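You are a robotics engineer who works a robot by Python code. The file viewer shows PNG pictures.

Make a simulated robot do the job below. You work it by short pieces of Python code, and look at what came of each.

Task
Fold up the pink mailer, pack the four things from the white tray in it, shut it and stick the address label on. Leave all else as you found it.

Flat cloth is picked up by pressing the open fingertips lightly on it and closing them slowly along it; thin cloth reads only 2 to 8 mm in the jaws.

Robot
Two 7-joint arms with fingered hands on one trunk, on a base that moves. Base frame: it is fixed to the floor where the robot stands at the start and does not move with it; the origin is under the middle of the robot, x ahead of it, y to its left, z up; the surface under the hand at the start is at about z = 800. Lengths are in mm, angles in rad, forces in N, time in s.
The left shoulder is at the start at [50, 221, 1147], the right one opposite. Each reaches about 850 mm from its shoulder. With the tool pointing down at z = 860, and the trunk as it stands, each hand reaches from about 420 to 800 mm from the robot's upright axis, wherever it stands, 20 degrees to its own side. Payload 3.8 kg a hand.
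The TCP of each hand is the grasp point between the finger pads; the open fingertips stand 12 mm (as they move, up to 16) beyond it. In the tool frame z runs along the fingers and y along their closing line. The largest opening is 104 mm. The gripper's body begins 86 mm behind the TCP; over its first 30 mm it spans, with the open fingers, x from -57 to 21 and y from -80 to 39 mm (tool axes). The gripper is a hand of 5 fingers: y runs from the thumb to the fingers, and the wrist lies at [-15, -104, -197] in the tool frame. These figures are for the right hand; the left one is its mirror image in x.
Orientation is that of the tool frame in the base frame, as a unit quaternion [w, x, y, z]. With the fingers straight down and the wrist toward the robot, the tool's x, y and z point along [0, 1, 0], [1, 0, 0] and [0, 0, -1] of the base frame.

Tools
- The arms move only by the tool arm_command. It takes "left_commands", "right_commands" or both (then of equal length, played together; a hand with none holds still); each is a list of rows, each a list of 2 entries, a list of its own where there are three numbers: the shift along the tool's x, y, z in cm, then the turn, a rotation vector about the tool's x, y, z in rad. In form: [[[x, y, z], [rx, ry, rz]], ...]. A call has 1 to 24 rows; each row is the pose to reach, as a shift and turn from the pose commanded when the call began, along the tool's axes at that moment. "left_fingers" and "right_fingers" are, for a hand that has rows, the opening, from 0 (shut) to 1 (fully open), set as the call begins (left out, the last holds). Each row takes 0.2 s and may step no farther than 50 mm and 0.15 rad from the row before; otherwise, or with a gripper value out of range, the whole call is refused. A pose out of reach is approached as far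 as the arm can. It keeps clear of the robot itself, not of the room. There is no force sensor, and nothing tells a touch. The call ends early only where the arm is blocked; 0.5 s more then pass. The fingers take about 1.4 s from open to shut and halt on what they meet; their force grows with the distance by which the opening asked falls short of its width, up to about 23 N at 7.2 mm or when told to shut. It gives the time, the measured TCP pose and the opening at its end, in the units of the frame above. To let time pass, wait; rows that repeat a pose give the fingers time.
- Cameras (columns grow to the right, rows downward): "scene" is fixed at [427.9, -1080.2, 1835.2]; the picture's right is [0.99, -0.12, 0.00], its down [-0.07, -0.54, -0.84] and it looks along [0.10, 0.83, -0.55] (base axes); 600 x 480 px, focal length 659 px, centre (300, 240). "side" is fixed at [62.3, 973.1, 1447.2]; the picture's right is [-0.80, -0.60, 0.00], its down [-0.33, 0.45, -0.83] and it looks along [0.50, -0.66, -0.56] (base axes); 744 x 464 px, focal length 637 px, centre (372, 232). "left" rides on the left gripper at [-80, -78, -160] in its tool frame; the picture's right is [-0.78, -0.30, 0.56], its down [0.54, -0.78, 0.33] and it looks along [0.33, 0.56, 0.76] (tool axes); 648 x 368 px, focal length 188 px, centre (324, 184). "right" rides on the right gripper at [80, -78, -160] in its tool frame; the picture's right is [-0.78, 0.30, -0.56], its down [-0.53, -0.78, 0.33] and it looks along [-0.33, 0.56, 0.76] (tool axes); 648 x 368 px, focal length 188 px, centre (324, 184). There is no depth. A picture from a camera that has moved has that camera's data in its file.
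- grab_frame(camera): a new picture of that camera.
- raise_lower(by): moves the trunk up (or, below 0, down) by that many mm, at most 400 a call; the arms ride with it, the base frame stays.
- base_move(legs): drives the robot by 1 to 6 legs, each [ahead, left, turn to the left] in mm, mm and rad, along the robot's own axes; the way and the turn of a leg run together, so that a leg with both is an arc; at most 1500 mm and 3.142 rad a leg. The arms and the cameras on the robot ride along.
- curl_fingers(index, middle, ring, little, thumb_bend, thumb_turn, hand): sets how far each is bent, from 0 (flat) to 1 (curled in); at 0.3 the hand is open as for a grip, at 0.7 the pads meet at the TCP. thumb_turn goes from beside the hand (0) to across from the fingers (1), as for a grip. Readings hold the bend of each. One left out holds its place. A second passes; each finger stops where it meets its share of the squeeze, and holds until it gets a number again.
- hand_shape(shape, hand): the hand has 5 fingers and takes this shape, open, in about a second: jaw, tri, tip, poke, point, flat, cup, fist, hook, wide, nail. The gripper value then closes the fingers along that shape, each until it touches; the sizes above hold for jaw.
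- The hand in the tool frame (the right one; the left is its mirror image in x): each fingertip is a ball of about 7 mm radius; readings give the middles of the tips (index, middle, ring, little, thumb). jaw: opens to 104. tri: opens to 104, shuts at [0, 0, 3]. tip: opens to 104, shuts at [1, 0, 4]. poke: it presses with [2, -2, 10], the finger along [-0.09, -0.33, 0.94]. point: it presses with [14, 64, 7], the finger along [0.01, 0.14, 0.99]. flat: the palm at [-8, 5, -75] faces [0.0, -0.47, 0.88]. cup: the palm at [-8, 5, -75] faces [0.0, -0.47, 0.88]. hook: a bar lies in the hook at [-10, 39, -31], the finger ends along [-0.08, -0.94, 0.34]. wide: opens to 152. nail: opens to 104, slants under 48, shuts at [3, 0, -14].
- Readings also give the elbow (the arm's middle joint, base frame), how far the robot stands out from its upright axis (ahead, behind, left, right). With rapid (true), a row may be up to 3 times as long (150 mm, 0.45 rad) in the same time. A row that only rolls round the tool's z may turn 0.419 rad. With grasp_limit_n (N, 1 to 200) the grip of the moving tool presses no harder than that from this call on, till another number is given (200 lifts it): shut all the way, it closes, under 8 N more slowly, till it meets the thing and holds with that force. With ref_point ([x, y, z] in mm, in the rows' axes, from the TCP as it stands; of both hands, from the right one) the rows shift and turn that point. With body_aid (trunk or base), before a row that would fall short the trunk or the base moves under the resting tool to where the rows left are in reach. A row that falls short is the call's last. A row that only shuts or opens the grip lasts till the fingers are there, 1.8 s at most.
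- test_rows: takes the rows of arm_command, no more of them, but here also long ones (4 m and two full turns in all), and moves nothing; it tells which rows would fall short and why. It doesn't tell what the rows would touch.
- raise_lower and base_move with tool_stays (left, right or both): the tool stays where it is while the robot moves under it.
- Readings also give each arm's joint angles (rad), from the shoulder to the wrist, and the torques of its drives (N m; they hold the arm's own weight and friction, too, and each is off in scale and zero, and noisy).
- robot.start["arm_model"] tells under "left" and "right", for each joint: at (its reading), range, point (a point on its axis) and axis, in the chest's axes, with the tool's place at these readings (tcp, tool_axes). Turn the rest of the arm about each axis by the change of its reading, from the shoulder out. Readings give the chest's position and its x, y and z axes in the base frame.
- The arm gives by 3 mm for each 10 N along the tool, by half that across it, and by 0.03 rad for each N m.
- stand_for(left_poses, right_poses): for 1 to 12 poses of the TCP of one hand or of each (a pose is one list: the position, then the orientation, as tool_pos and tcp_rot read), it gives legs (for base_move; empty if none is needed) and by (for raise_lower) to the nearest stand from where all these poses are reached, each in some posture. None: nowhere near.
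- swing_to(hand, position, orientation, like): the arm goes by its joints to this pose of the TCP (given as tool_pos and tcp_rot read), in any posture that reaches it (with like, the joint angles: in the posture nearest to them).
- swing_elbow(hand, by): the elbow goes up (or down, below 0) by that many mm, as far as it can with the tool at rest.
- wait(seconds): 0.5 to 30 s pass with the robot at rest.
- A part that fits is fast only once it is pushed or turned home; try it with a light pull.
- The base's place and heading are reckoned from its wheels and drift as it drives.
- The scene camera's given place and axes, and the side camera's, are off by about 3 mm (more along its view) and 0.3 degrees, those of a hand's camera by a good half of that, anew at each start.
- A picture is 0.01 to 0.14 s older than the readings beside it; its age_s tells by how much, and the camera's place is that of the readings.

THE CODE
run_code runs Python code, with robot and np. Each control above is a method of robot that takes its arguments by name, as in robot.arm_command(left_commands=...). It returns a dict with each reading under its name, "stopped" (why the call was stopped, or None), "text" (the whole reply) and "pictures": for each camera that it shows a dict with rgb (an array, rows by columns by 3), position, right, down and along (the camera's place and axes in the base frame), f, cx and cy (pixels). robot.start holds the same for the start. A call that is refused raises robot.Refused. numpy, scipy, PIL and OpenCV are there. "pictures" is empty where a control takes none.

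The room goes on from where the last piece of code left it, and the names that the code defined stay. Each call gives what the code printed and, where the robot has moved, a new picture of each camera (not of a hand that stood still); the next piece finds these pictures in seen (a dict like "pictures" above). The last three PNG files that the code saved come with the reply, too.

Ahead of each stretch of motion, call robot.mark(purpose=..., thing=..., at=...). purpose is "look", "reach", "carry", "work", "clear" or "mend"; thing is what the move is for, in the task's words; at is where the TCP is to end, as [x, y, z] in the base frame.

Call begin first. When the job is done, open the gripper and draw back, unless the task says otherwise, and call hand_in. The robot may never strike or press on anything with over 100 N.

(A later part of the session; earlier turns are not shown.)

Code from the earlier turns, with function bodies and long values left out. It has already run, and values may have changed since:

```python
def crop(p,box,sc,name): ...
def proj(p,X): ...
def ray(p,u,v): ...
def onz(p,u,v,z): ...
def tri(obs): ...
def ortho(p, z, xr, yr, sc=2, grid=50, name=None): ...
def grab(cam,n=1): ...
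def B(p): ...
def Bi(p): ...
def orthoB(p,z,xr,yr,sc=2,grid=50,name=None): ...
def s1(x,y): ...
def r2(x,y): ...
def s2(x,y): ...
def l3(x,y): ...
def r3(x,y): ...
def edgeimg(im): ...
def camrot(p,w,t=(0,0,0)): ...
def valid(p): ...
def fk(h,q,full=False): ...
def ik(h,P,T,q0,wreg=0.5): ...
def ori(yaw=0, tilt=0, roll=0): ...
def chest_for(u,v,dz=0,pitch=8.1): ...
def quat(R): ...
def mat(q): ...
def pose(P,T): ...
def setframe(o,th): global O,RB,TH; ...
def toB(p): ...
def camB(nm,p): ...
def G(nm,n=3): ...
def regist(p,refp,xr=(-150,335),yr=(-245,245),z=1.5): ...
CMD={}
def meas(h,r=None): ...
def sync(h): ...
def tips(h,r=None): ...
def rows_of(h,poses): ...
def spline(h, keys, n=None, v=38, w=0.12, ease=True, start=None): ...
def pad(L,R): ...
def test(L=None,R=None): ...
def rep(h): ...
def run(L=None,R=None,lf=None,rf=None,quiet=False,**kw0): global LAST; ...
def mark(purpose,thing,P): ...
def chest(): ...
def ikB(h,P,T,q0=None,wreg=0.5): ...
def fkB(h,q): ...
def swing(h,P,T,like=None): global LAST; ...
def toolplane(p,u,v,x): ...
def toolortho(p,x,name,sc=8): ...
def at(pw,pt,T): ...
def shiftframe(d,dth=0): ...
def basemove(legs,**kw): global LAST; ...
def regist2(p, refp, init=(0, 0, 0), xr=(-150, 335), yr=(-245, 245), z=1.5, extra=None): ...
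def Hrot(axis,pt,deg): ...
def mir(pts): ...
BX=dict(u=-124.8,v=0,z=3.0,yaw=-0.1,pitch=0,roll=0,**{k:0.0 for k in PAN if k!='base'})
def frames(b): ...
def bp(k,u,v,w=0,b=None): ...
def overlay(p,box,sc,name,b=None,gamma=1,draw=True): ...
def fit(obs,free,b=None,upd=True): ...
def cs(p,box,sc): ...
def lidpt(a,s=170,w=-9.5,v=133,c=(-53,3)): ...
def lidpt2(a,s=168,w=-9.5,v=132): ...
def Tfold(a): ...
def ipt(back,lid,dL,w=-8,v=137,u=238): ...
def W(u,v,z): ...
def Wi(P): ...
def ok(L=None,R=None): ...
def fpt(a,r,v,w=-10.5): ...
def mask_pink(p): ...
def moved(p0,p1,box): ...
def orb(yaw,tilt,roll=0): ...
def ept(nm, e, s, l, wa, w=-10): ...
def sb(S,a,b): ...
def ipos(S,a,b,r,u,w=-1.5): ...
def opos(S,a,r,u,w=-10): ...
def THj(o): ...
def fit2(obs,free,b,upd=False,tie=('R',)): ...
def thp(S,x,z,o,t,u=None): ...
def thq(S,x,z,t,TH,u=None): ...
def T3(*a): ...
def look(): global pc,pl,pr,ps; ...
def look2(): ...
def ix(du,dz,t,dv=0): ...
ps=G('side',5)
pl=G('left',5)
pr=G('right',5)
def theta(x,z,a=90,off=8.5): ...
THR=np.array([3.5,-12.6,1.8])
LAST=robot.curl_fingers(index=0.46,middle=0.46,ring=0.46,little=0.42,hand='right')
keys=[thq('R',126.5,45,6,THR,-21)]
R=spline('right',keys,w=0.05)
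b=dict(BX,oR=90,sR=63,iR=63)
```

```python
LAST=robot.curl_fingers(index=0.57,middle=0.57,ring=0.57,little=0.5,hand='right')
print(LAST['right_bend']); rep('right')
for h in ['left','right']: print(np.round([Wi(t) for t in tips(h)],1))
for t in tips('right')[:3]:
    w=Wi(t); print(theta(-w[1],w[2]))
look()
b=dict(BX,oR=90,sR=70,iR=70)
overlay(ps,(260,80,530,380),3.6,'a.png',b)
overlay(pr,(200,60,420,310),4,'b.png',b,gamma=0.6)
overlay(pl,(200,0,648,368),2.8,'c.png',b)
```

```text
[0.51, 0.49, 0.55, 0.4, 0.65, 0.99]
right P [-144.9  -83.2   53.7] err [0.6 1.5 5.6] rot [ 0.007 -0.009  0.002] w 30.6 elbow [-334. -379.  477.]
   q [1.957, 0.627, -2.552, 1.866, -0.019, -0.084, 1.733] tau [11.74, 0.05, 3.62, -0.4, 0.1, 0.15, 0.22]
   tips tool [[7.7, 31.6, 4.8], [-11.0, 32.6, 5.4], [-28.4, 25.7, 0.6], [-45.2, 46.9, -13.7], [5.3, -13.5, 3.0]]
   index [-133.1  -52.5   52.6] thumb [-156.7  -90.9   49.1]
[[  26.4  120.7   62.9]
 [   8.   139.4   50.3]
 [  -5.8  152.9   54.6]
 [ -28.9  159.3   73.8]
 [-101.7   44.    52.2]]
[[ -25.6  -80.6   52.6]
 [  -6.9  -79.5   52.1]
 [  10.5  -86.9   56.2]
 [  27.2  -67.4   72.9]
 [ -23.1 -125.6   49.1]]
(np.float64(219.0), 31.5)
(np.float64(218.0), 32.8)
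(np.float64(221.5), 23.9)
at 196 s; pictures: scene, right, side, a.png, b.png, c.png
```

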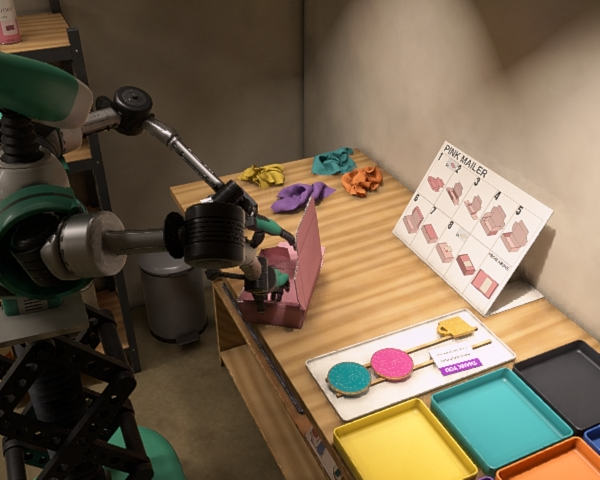

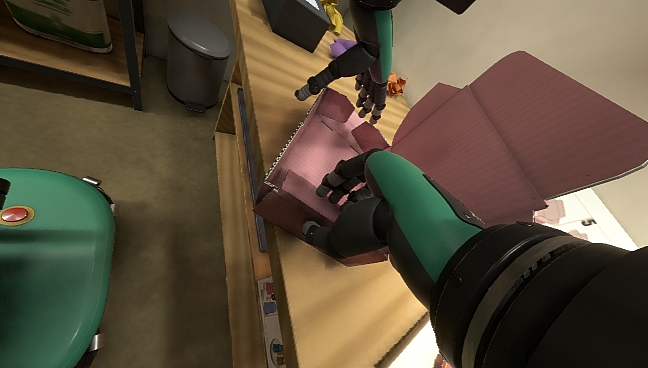

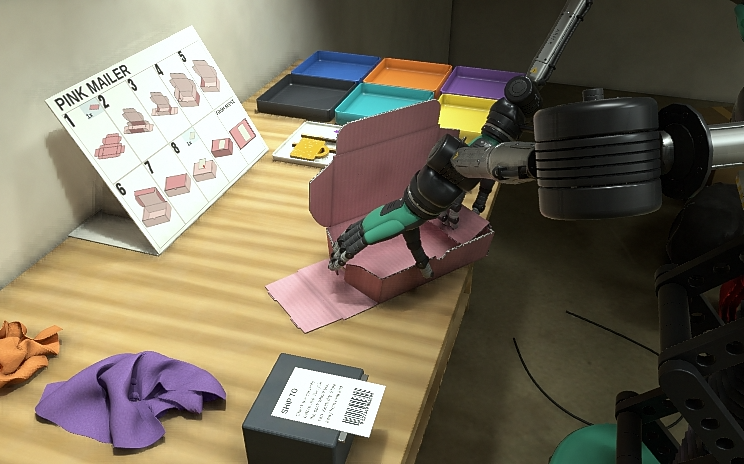

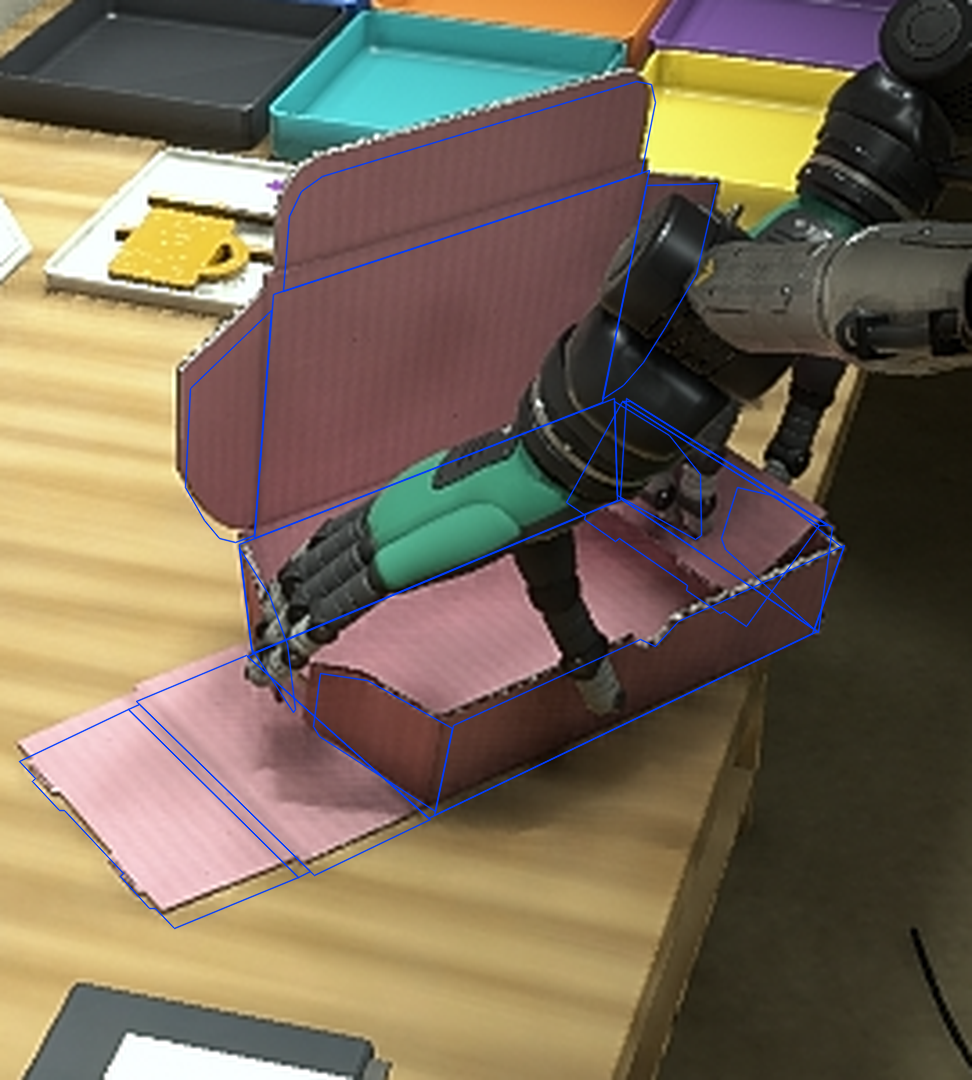

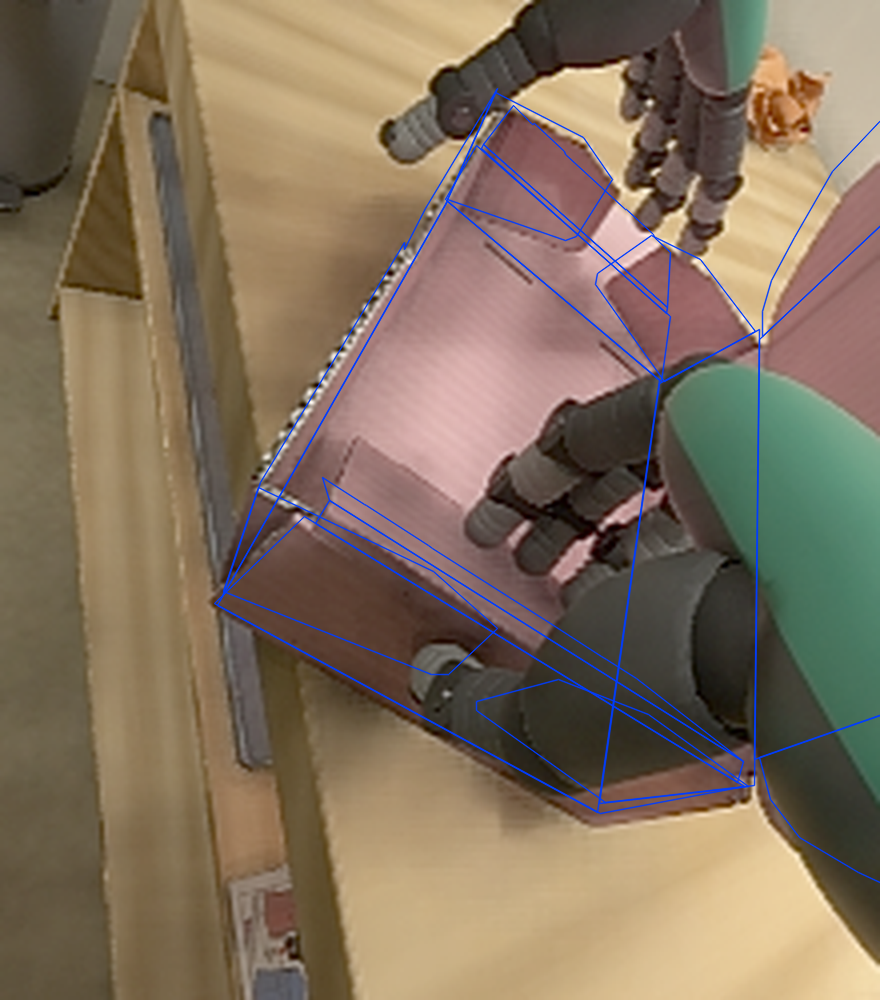

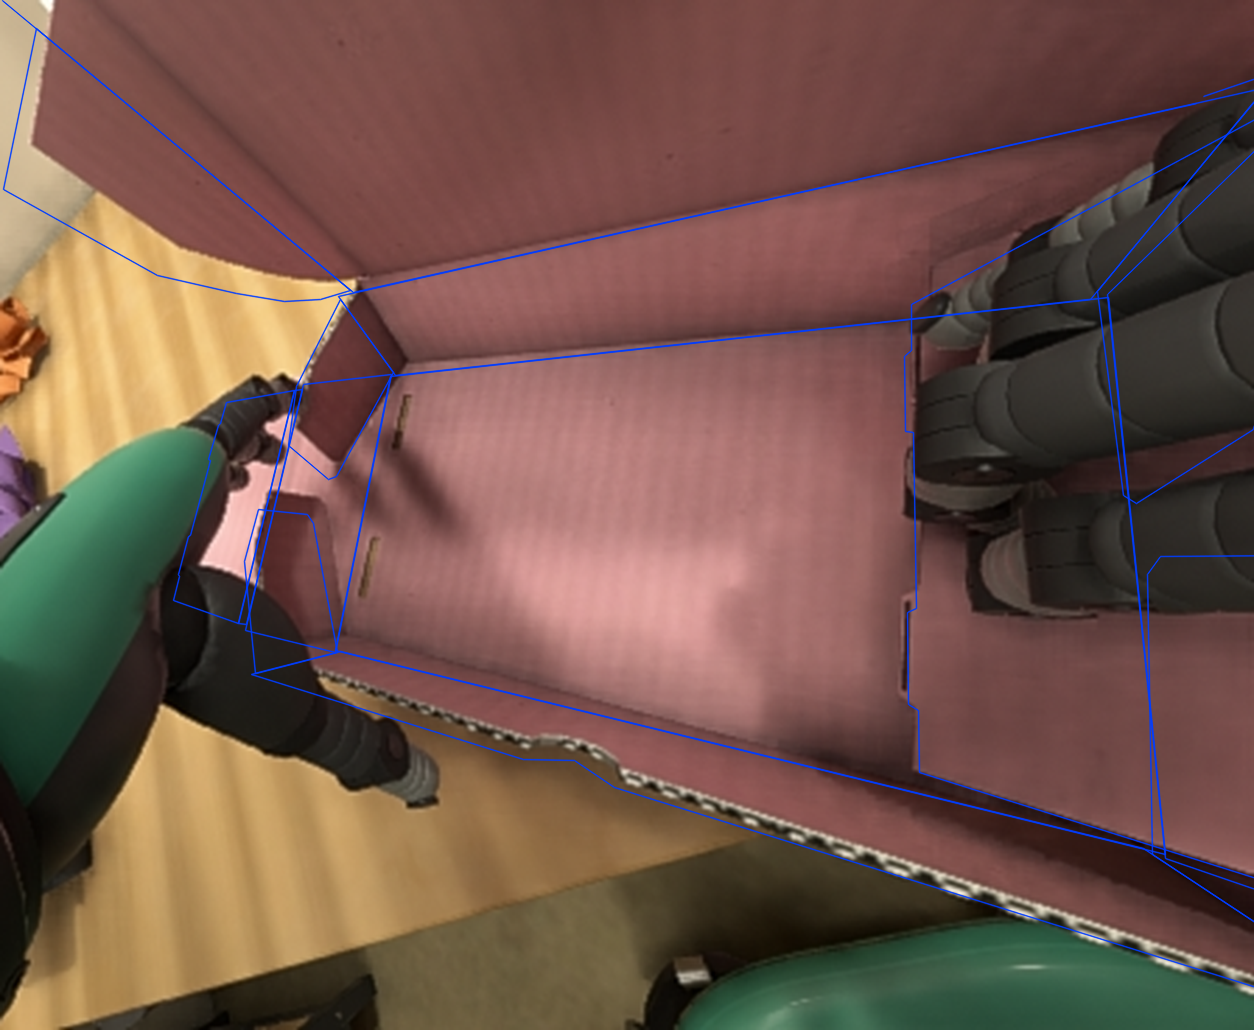

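```python
mark('mend','right inner wall of the pink mailer',CMD['right'][0])
LAST=robot.curl_fingers(index=0.40,middle=0.40,ring=0.40,little=0.38,hand='right')
P,T=CMD['left']
k=(P+[0,0,16]+(W(-4,3,3)-W(0,0,3)),T)
mark('mend','front and back walls of the pink mailer',k[0])
run(L=spline('left',[k]),quiet=True)
LAST=robot.hand_shape(shape='wide',hand='left')
for h in ['left','right']: rep(h); print(np.round([Wi(t) for t in tips(h)],1))
look()
b=dict(BX,oR=90,sR=58,iR=58)
overlay(ps,(260,80,530,380),3.6,'a.png',b,draw=False)
overlay(pr,(200,60,420,310),4,'b.png',b,gamma=0.6,draw=False)
overlay(pl,(200,0,648,368),2.8,'c.png',b,draw=False)
```

```text
EXTRA ["left joints allow a turn about the tool's z of: [0.698, -1.92]"]
left P [-69.4  98.2  67.2] err [-0.9  0.  -0.1] rot [-0.004  0.003 -0.008] w 151.8 elbow [-318.  360.  417.]
   q [1.67, 0.583, -2.042, 1.681, 0.902, -0.956, 1.473] tau [16.72, -1.17, 5.02, -0.42, -0.94, 0.17, 0.13]
   tips tool [[-6.4, 82.9, -16.1], [10.4, 83.1, -13.5], [27.0, 84.2, -17.0], [46.1, 77.4, -38.0], [0.2, -84.5, -15.1]]
   index [14.7 95.2 77.3] thumb [-152.5   95.2   88.4]
[[  11.8  124.9   77.3]
 [   1.8  138.4   74.6]
 [  -7.2  152.4   77.9]
 [ -22.9  164.6   99.3]
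 [-125.6   29.8   88.4]]
right P [-146.8  -85.1   49.6] err [-1.2 -0.4  1.5] rot [0.004 0.002 0.   ] w 41.1 elbow [-338. -380.  474.]
   q [1.953, 0.623, -2.555, 1.861, -0.017, -0.079, 1.737] tau [15.1, -0.24, 6.58, -0.73, 0.06, -0.03, 0.15]
   tips tool [[6.7, 38.6, 5.5], [-11.4, 41.4, 6.5], [-27.7, 46.2, 1.1], [-42.6, 46.8, -13.8], [4.7, -16.5, 4.0]]
   index [-130.1  -49.2   48.3] thumb [-159.8  -95.6   43.9]
[[ -25.   -76.2   48.3]
 [  -6.9  -73.3   47.5]
 [   9.4  -69.1   53.3]
 [  24.3  -70.1   68.1]
 [ -23.  -131.1   43.9]]
at 199 s; pictures: scene, right, left, side, a.png, b.png, c.png
```

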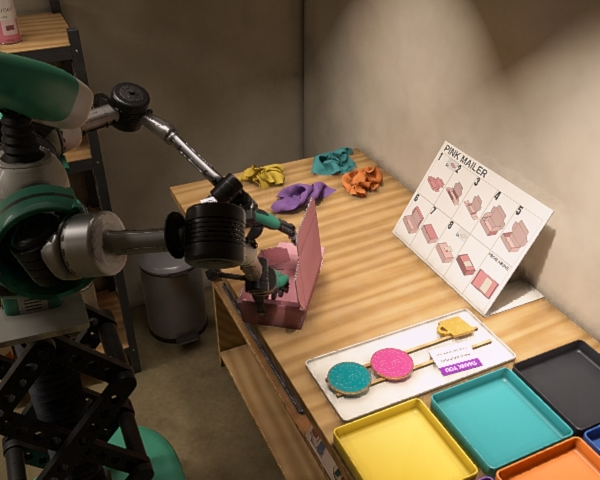

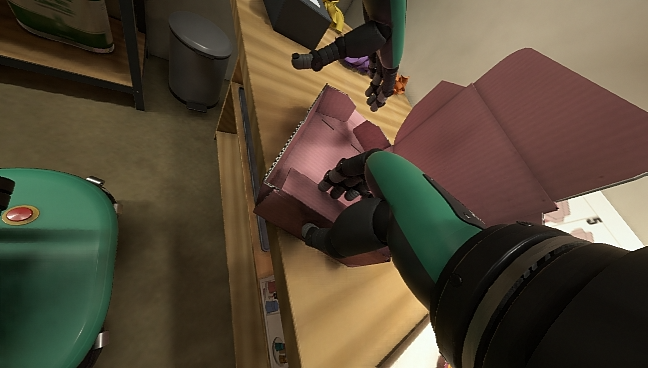

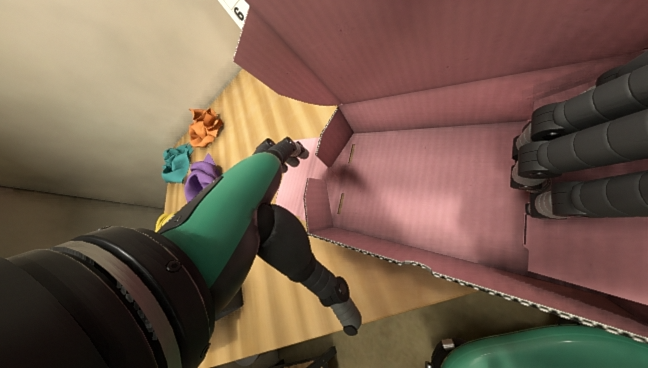

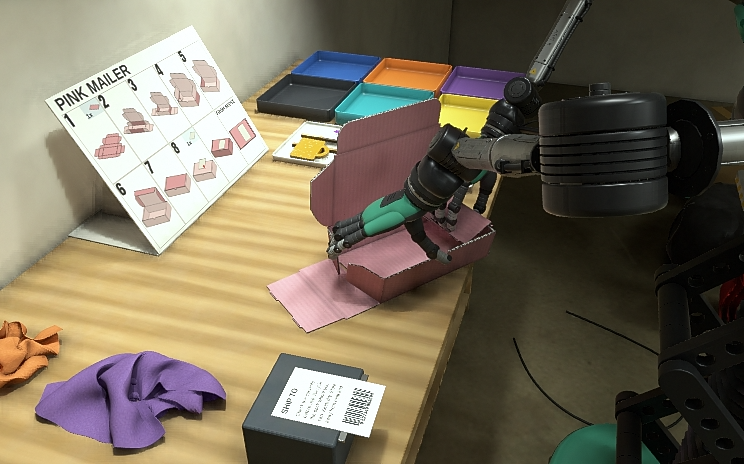

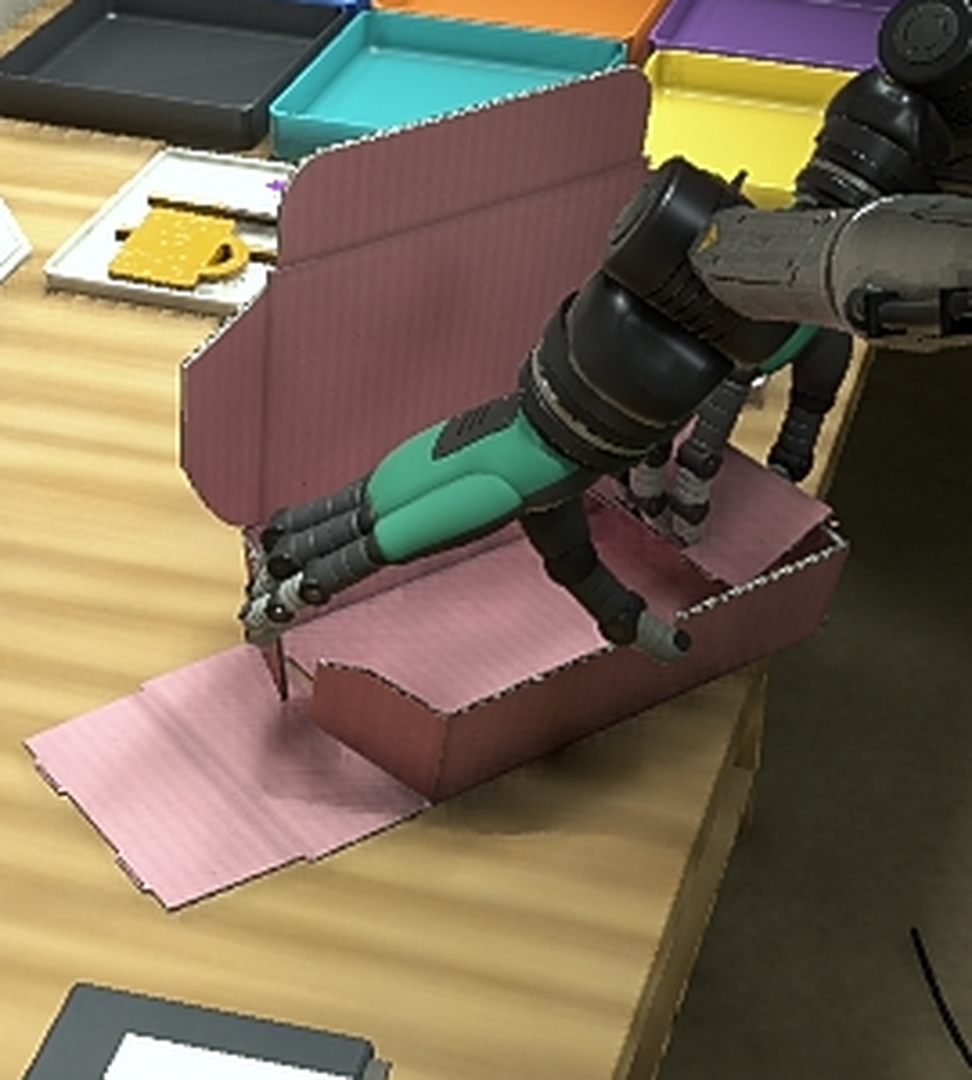

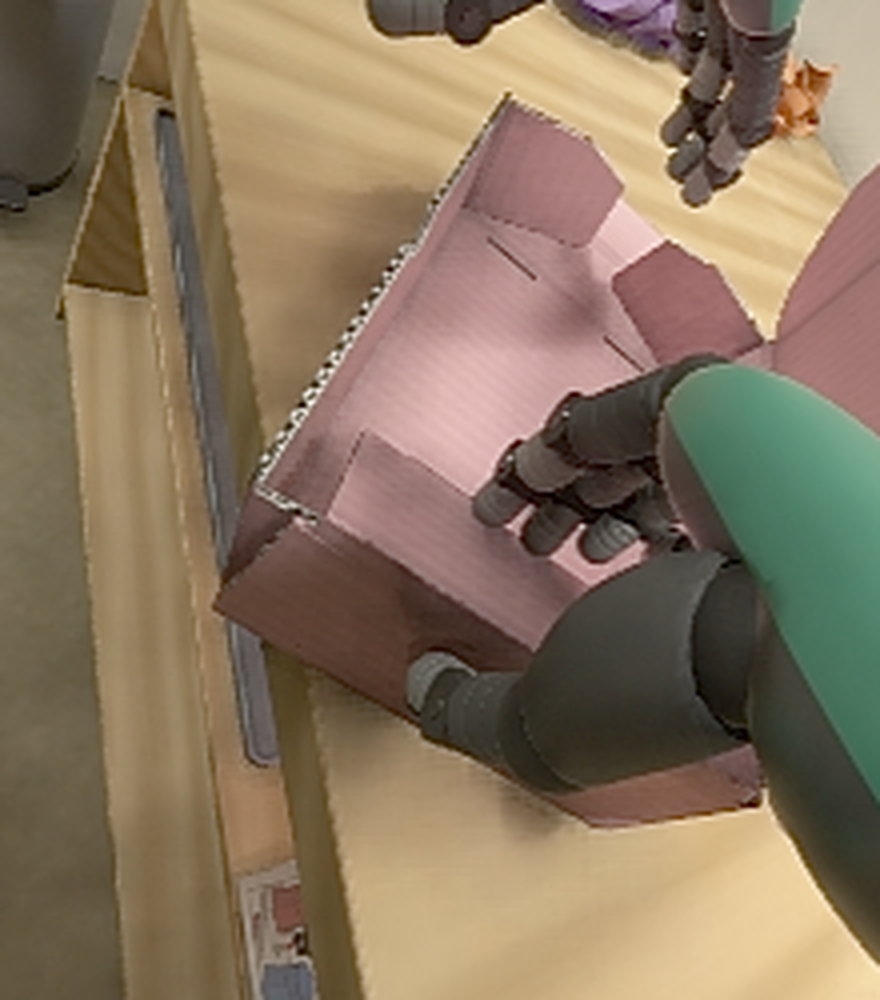

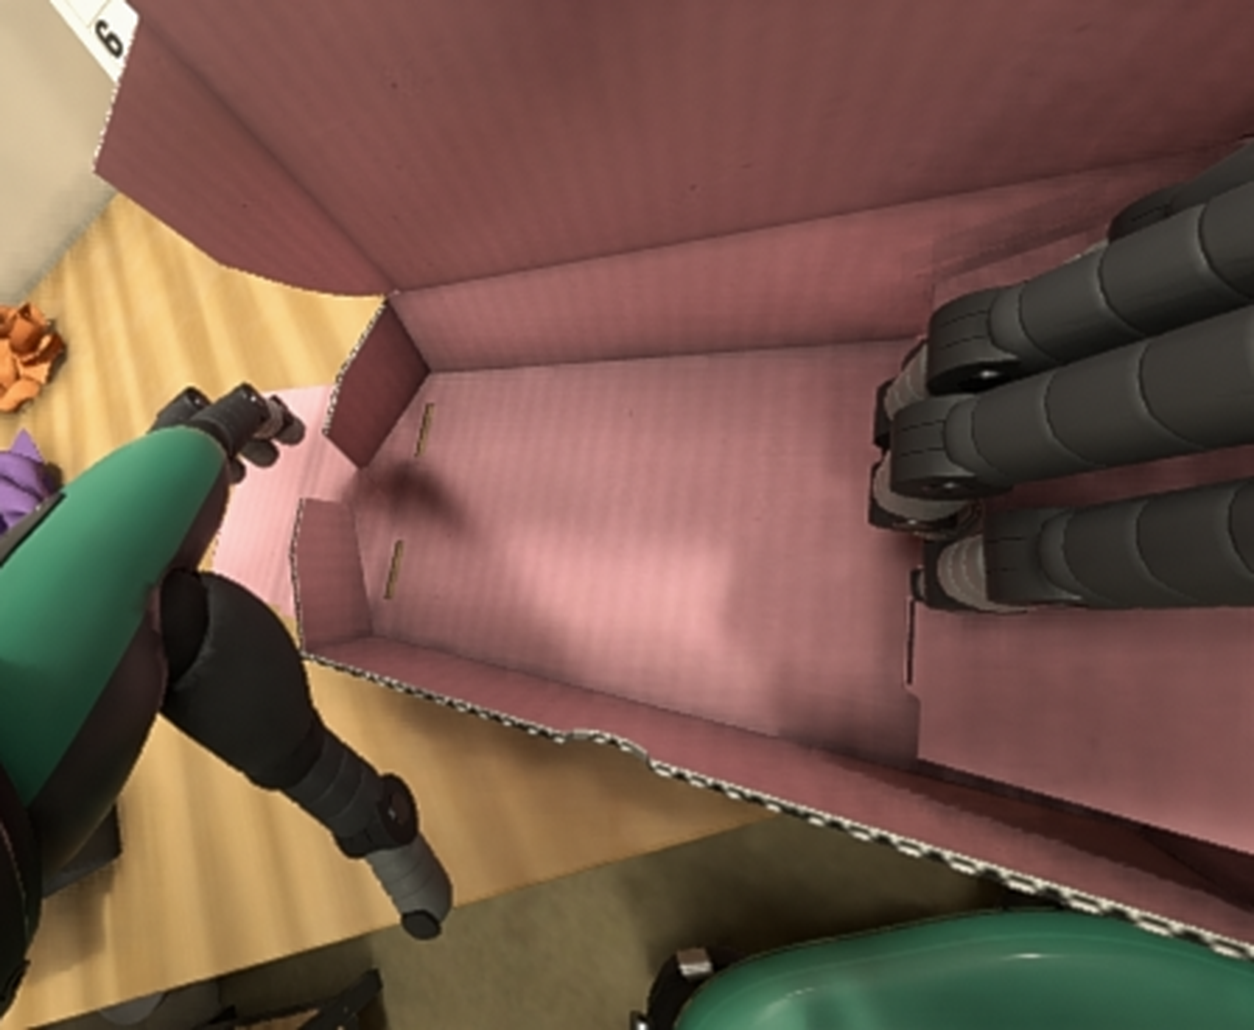

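```python
s=cs(ps,(260,80),3.6); l=cs(pl,(200,0),2.8); r=cs(pr,(200,60),4)
obs=[s(171,908,'iL',-66,240),s(25,743,'iL',66,240),s(141,688,'oL',73,176),s(447,716,'front',-131,113),s(845,545,'front',-131,-113),s(320,661,'eFL',-113,180),s(183,366,'dL',247,155),s(431,803,'base',-72,116),
l(388,297,'back',131,113),l(429,372,'base',72,113),l(431,403,'base',50,110),l(421,456,'base',26,110),l(400,541,'base',-26,110),l(390,599,'base',-50,110),l(362,466,'eBL',77,178),l(327,432,'eBL',113,180),l(95,168,'dL',247,155),l(595,736,'front',-121,0),l(303,655,'front',-131,113),l(303,499,'eFL',-113,180),
l(919,757,'iR',-66,-240),l(909,685,'iR',-50,-242),
r(597,827,'base',72,-116),r(216,604,'base',-72,-116),r(256,488,'front',-131,-113),r(364,433,'iR',-66,-240),r(298,521,'oR',-73,-176),r(760,803,'oR',73,-176),r(508,93,'front',-131,113),r(668,241,'eBL',113,180),r(623,186,'eFL',-113,180)]
b=fit2(obs,['u','v','yaw','front','back','eFL','eBL','lid','oR','iR'],dict(BX,oR=90,sR=60,iR=60),upd=True)
overlay(ps,(260,80,530,380),3.6,'a.png')
overlay(pr,(200,60,420,310),4,'b.png',gamma=0.6)
overlay(pl,(200,0,648,368),2.8,'c.png')
for h in ['left','right']: print(np.round([Wi(t) for t in tips(h)],1))
for q in [(129,113),(126,157),(113,180)]: print(q,np.round(Wi(bp('eBL',*q)),1))
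```

```text
{'u': -67.3, 'v': -7.6, 'yaw': -36.5, 'front': 78.2, 'back': 81.4, 'eFL': 71.3, 'eBL': 73.5, 'lid': 16.0, 'oR': 87.0, 'iR': 63.0} res [-0.4, 0.5, -0.1, -0.4, 0.4, -0.9, 0.8, -0.8, 1.3, -0.7, 0.4, -0.0, 1.3, 0.2, -1.2, 0.9, -1.8, -2.5, 0.6, -0.2, -1.2, 2.0, -0.9, -1.8, -0.8, 2.2, -0.8, -1.8, 0.7, 0.2, -0.4, 0.2, -3.6, -0.7, 6.1, 1.6, -2.7, -0.3, -0.7, -0.6, -1.7, -0.5, -1.2, 1.5, 1.2, -0.2, 0.4, 0.1, 1.5, -1.8, -1.3, 1.3, -0.2, 1.3, -2.2, 3.2, 1.8, -0.4, 1.4, -0.3, 1.6, -0.1]
[[   4.8  131.3   77.3]
 [  -5.7  144.4   74.6]
 [ -15.   158.2   77.9]
 [ -31.1  169.9   99.3]
 [-129.6   32.    88.4]]
[[ -25.7  -70.8   48.3]
 [  -7.7  -67.4   47.5]
 [   8.4  -62.7   53.3]
 [  23.4  -63.2   68.1]
 [ -22.  -125.7   43.9]]
(129, 113) [ 80.5 113.   59.4]
(126, 157) [ 38.4 125.5  62.7]
(113, 180) [ 14.6 132.1  53.1]
at 199 s; pictures: a.png, b.png, c.png
```

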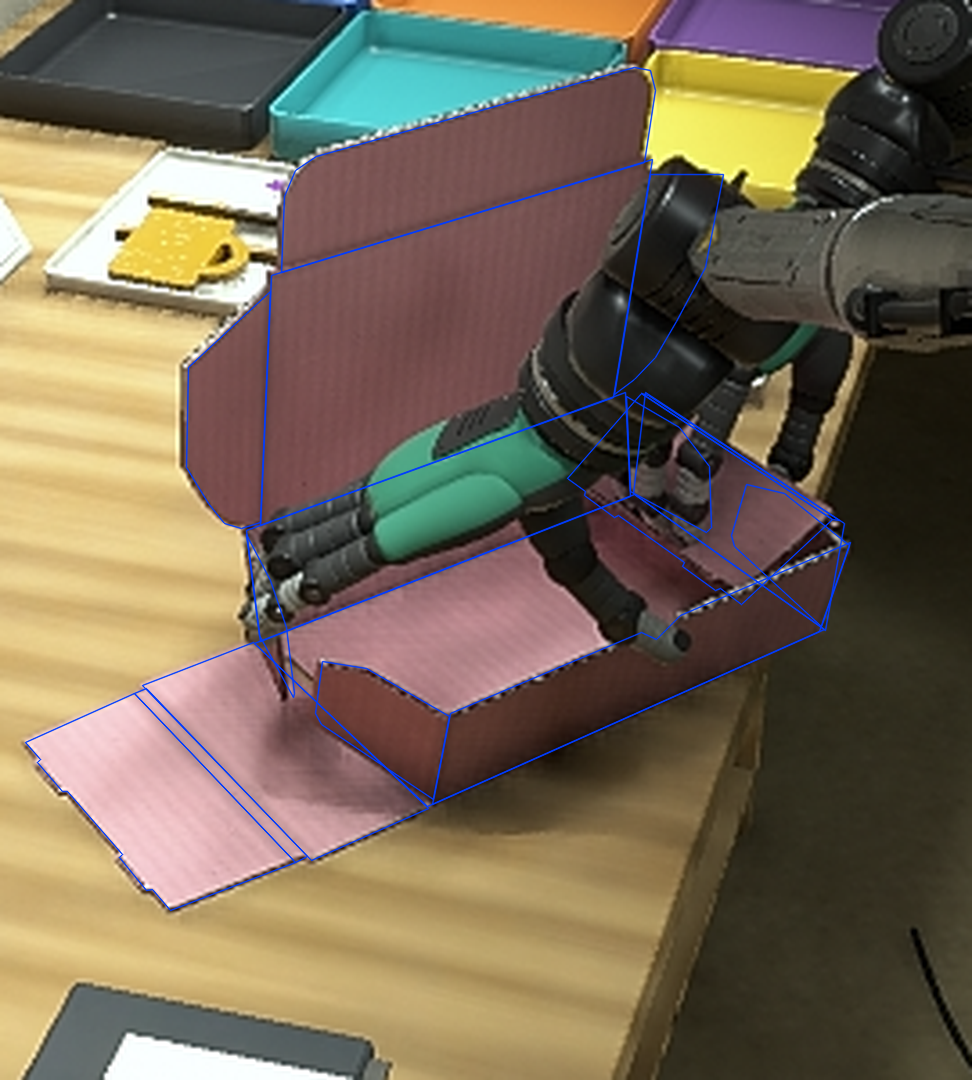

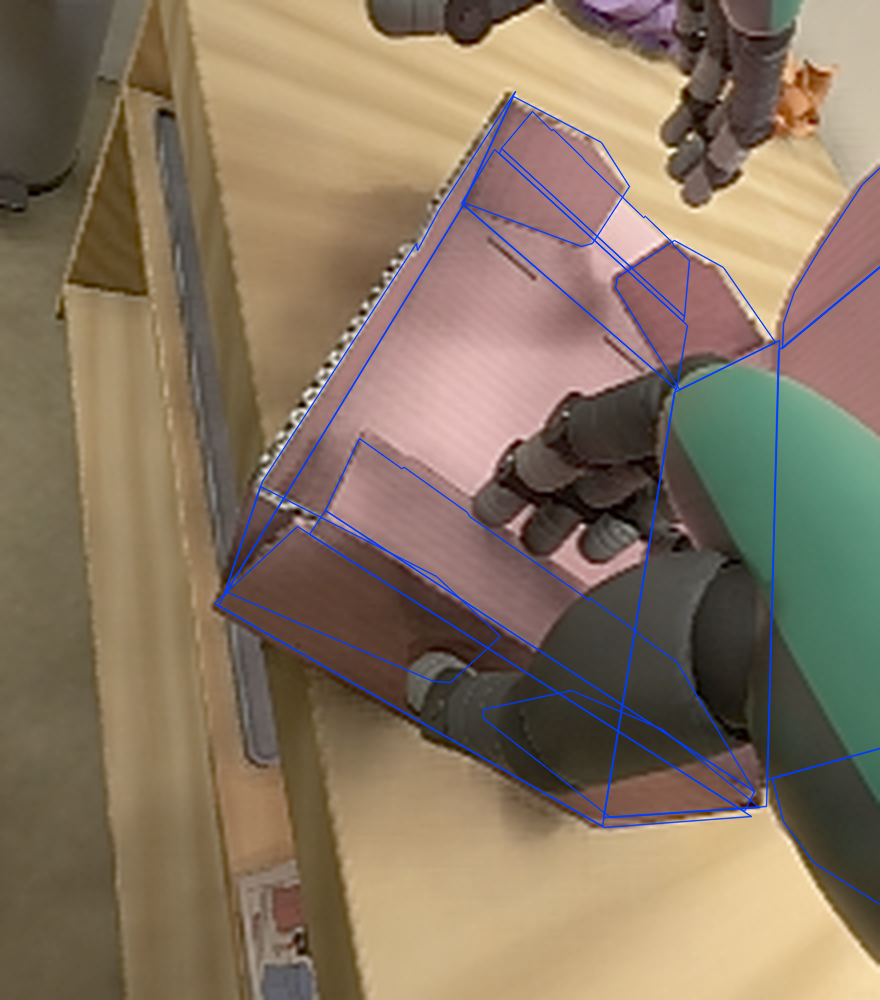

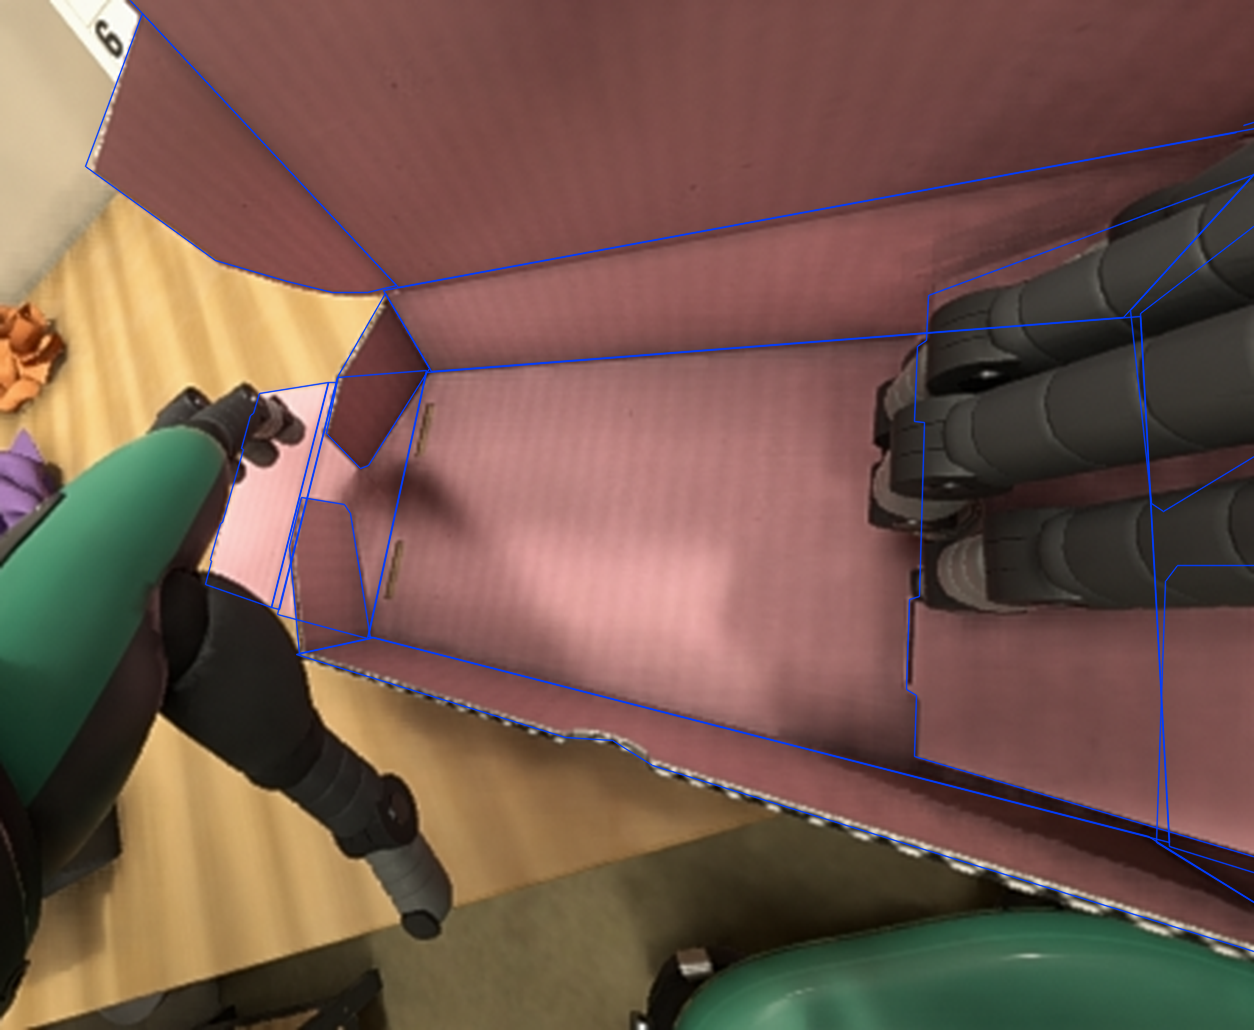

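```python
IWL=np.array([-6,82.7,-15.]); TWL=np.array([0.2,-84.5,-15.1])
def iw(u,v,z,yaw,t): return at(W(u,v,z),IWL,orb(yaw,t))
keys=[iw(30,127,79,34,2),iw(41,124.8,76,32,6),iw(41,124.8,71,32,5.5)]
for P,T in keys: print(np.round(Wi(P+T@TWL),1))
L=spline('left',keys,v=14,w=0.08); print(len(L),ok(L=L))
mark('reach','front and back walls of the pink mailer',keys[-1][0])
run(L=L)
print(np.round([Wi(t) for t in tips('left')],1))
look()
overlay(ps,(260,80,530,380),3.6,'a.png',draw=False)
overlay(pr,(270,60,400,170),7,'b.png',gamma=0.6,draw=False)
overlay(pl,(260,90,400,350),4,'c.png',draw=False,gamma=0.7)
```

```text
[-112.    38.7   73.3]
[-103.3   41.9   58.6]
[-103.4   41.9   55.1]
5 True
EXTRA ["left joints allow a turn about the tool's z of: [0.698, -2.094]"]
left P [-41.1  80.4  48.2] err [-0.7 -0.3  0.1] rot [-0.002  0.002  0.   ] w 152.0 elbow [-314.  350.  397.]
   q [1.609, 0.539, -2.072, 1.628, 0.62, -0.841, 1.576] tau [16.48, -0.54, 5.3, -0.39, -1.02, 0.11, 0.07]
   tips tool [[-6.4, 82.9, -16.1], [10.4, 83.1, -13.5], [27.0, 84.2, -17.0], [46.1, 77.4, -38.0], [0.2, -84.5, -15.1]]
   index [39.2 67.8 72. ] thumb [-126.3   87.3   55.3]
[[  40.9  124.    72. ]
 [  32.3  138.4   69.4]
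 [  24.2  152.9   72.9]
 [   6.6  164.5   93.2]
 [-103.9   41.2   55.3]]
at 201 s; pictures: scene, left, side, a.png, b.png, c.png
```

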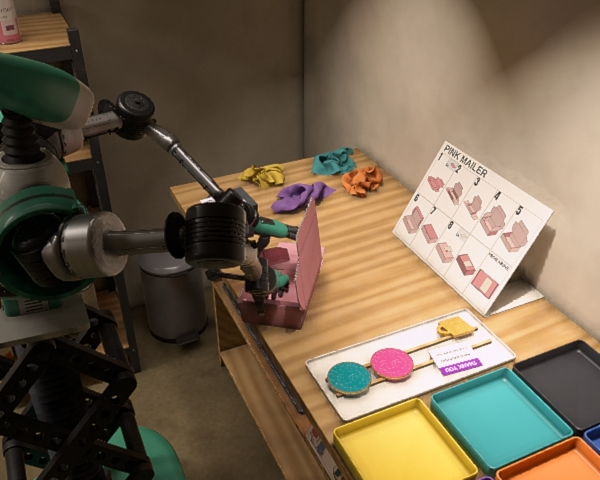

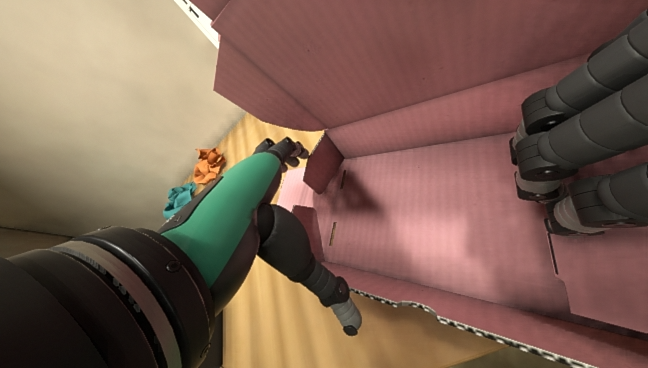

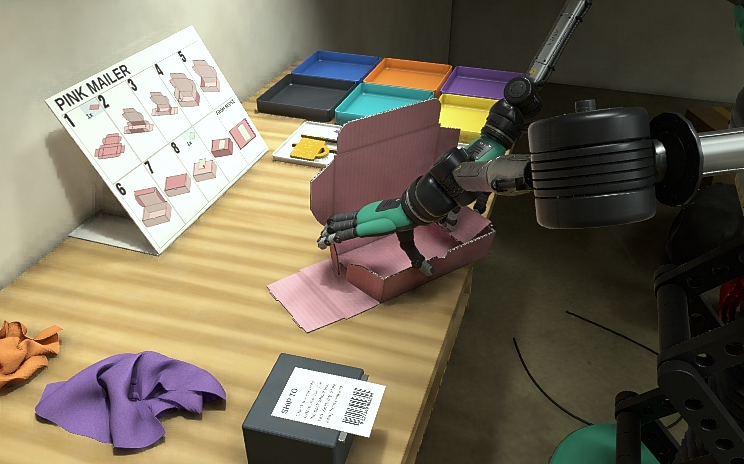

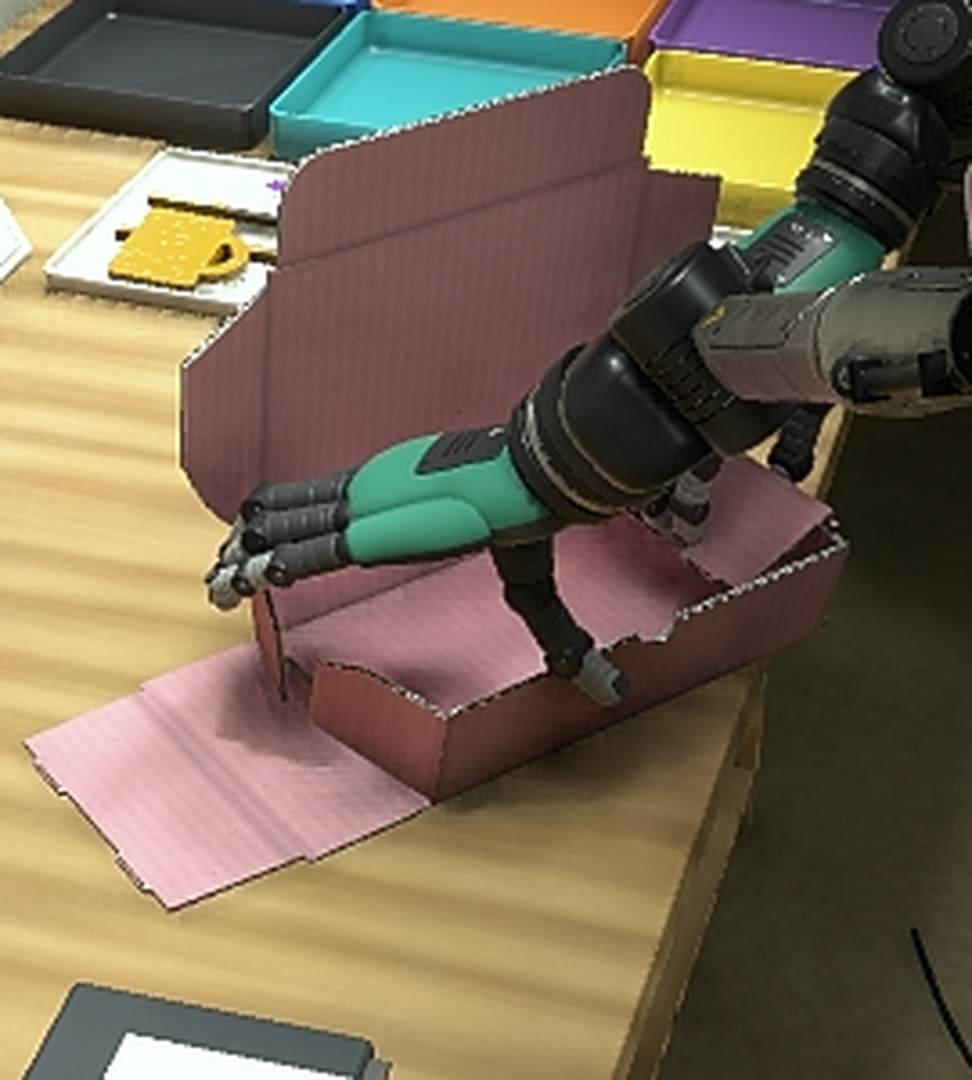

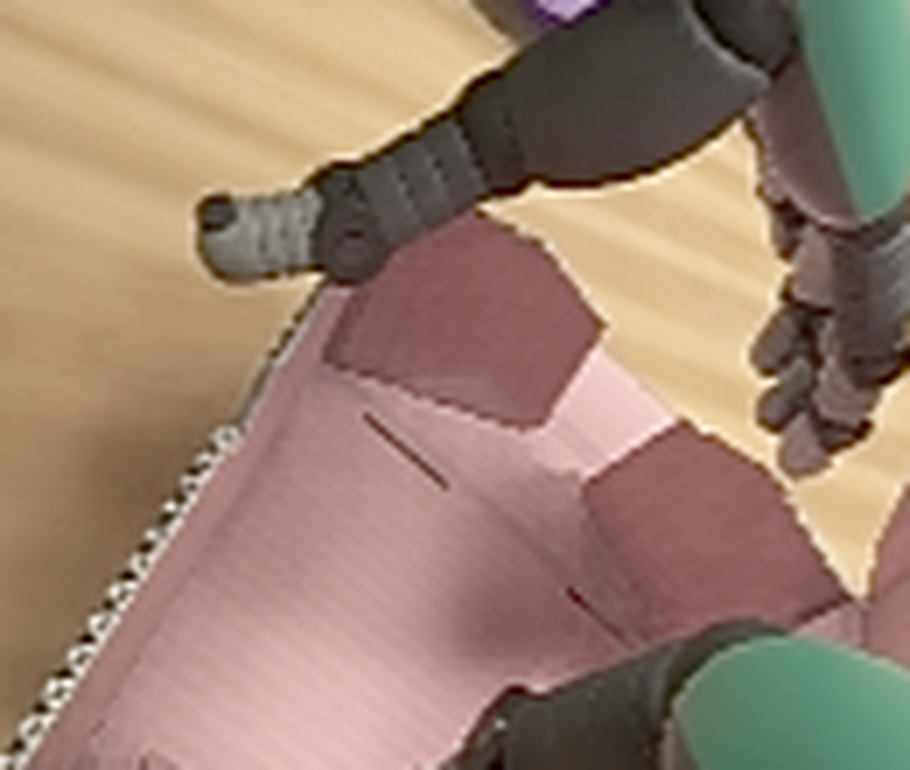

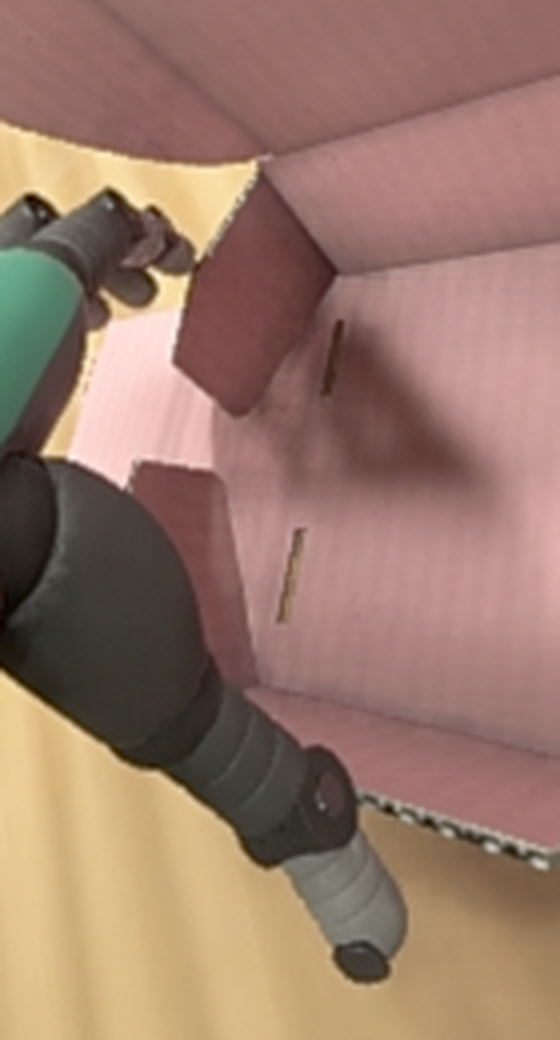

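```python
k=iw(49,126,83,15,6)
run(L=spline('left',[k],w=0.1),quiet=True)
run(L=[k,k],lf=0.83,quiet=True)
tt=np.array(LAST['left_fingertips']); print(tt,LAST['left_gripper_width']); print(np.round([Wi(t) for t in tips('left')],1))
```

```text
EXTRA ["left joints allow a turn about the tool's z of: [0.175, -2.269]"]
EXTRA ["left joints allow a turn about the tool's z of: [0.175, -2.269]"]
[[ -6.   69.6  -3.9]
 [ 10.6  71.7  -2.6]
 [ 27.4  71.   -6.6]
 [ 43.1  67.3 -27.7]
 [ -0.1 -71.   -3.7]] 126.3
[[ 37.4 123.5  70.9]
 [ 35.4 140.1  69.8]
 [ 30.  156.   73.7]
 [ 20.2 169.7  94.2]
 [-99.2  93.5  55.4]]
at 204 s; pictures: scene, right, left, side
```

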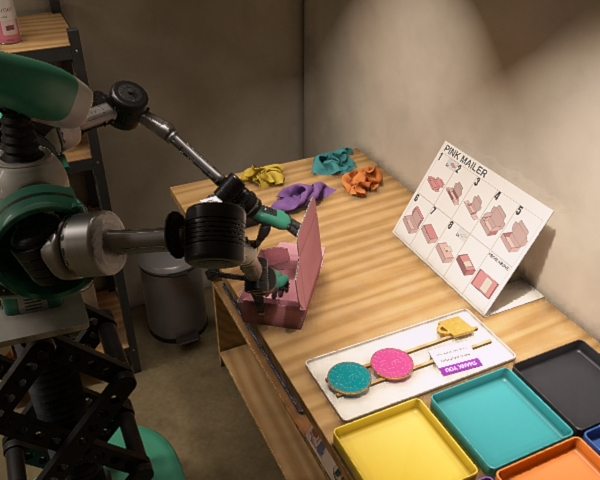

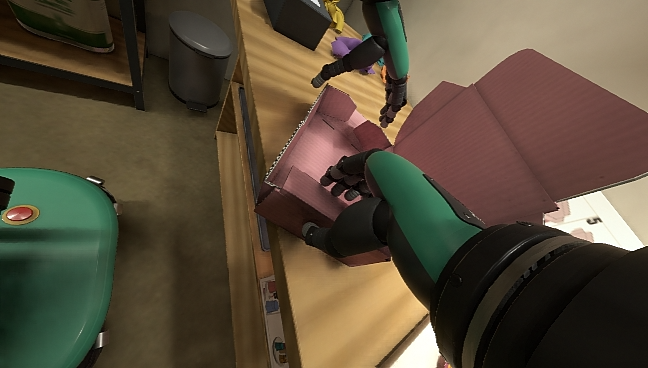

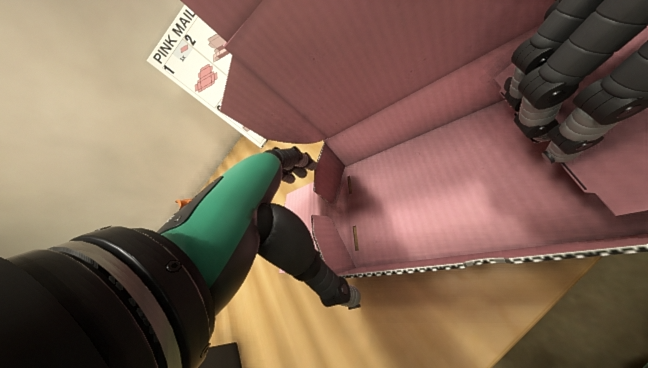

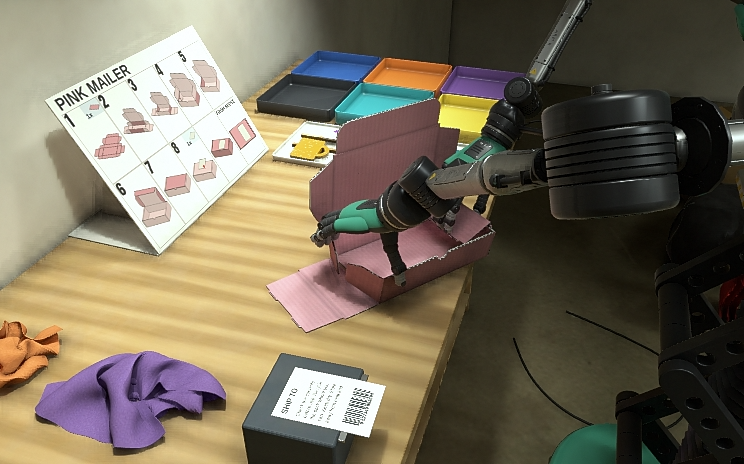

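```python
IWL=np.array([-6,70.3,-3.7]); TWL=np.array([0,-71,-3.7])
keys=[iw(40.5,125,70.5,15,6),iw(40.5,125,66.5,15,5),iw(36.5,125,63,17,4),iw(32.5,125,59.5,21,3),iw(32,125,59,28,2.5),iw(32,125,59,35,2.5)]
for P,T in keys: print(np.round(Wi(P+T@TWL),1))
L=spline('left',keys,v=5,w=0.05); print(len(L),ok(L=L))
mark('work','front and back walls of the pink mailer',keys[-1][0])
run(L=L)
print(np.round([Wi(t) for t in tips('left')],1))
look()
b=dict(BX,front=88,back=90)
overlay(ps,(260,80,530,380),3.6,'a.png',b)
overlay(pr,(200,60,420,310),4,'b.png',b,gamma=0.6)
overlay(pl,(200,0,648,368),2.8,'c.png',b)
```

```text
[-96.8  94.4  55.7]
[-97.   94.4  54.2]
[-100.1   89.5   53.1]
[-101.4   80.    52.1]
[-95.5  64.   52.8]
[-87.1  48.9  52.8]
10 True
EXTRA ["left joints allow a turn about the tool's z of: [0.524, -1.745]"]
left P [-37.9  83.8  54.3] err [-0.7  2.1  2.1] rot [-0.002 -0.003 -0.008] w 127.3 elbow [-310.  339.  406.]
   q [1.627, 0.511, -2.075, 1.583, 0.733, -0.855, 1.536] tau [15.3, -1.01, 5.12, -0.63, -0.49, 0.21, 0.25]
   tips tool [[-6.5, 68.2, -4.1], [10.6, 71.7, -2.6], [27.4, 71.0, -6.6], [43.1, 67.3, -27.7], [0.1, -71.8, -5.1]]
   index [29.8 75.  61.6] thumb [-109.8   86.4   56. ]
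[[ 29.  124.2  61.6]
 [ 22.2 140.3  60.2]
 [ 12.  153.6  64.2]
 [ -0.8 163.9  85. ]
 [-90.   50.3  56. ]]
at 206 s; pictures: scene, left, side, a.png, b.png, c.png
```

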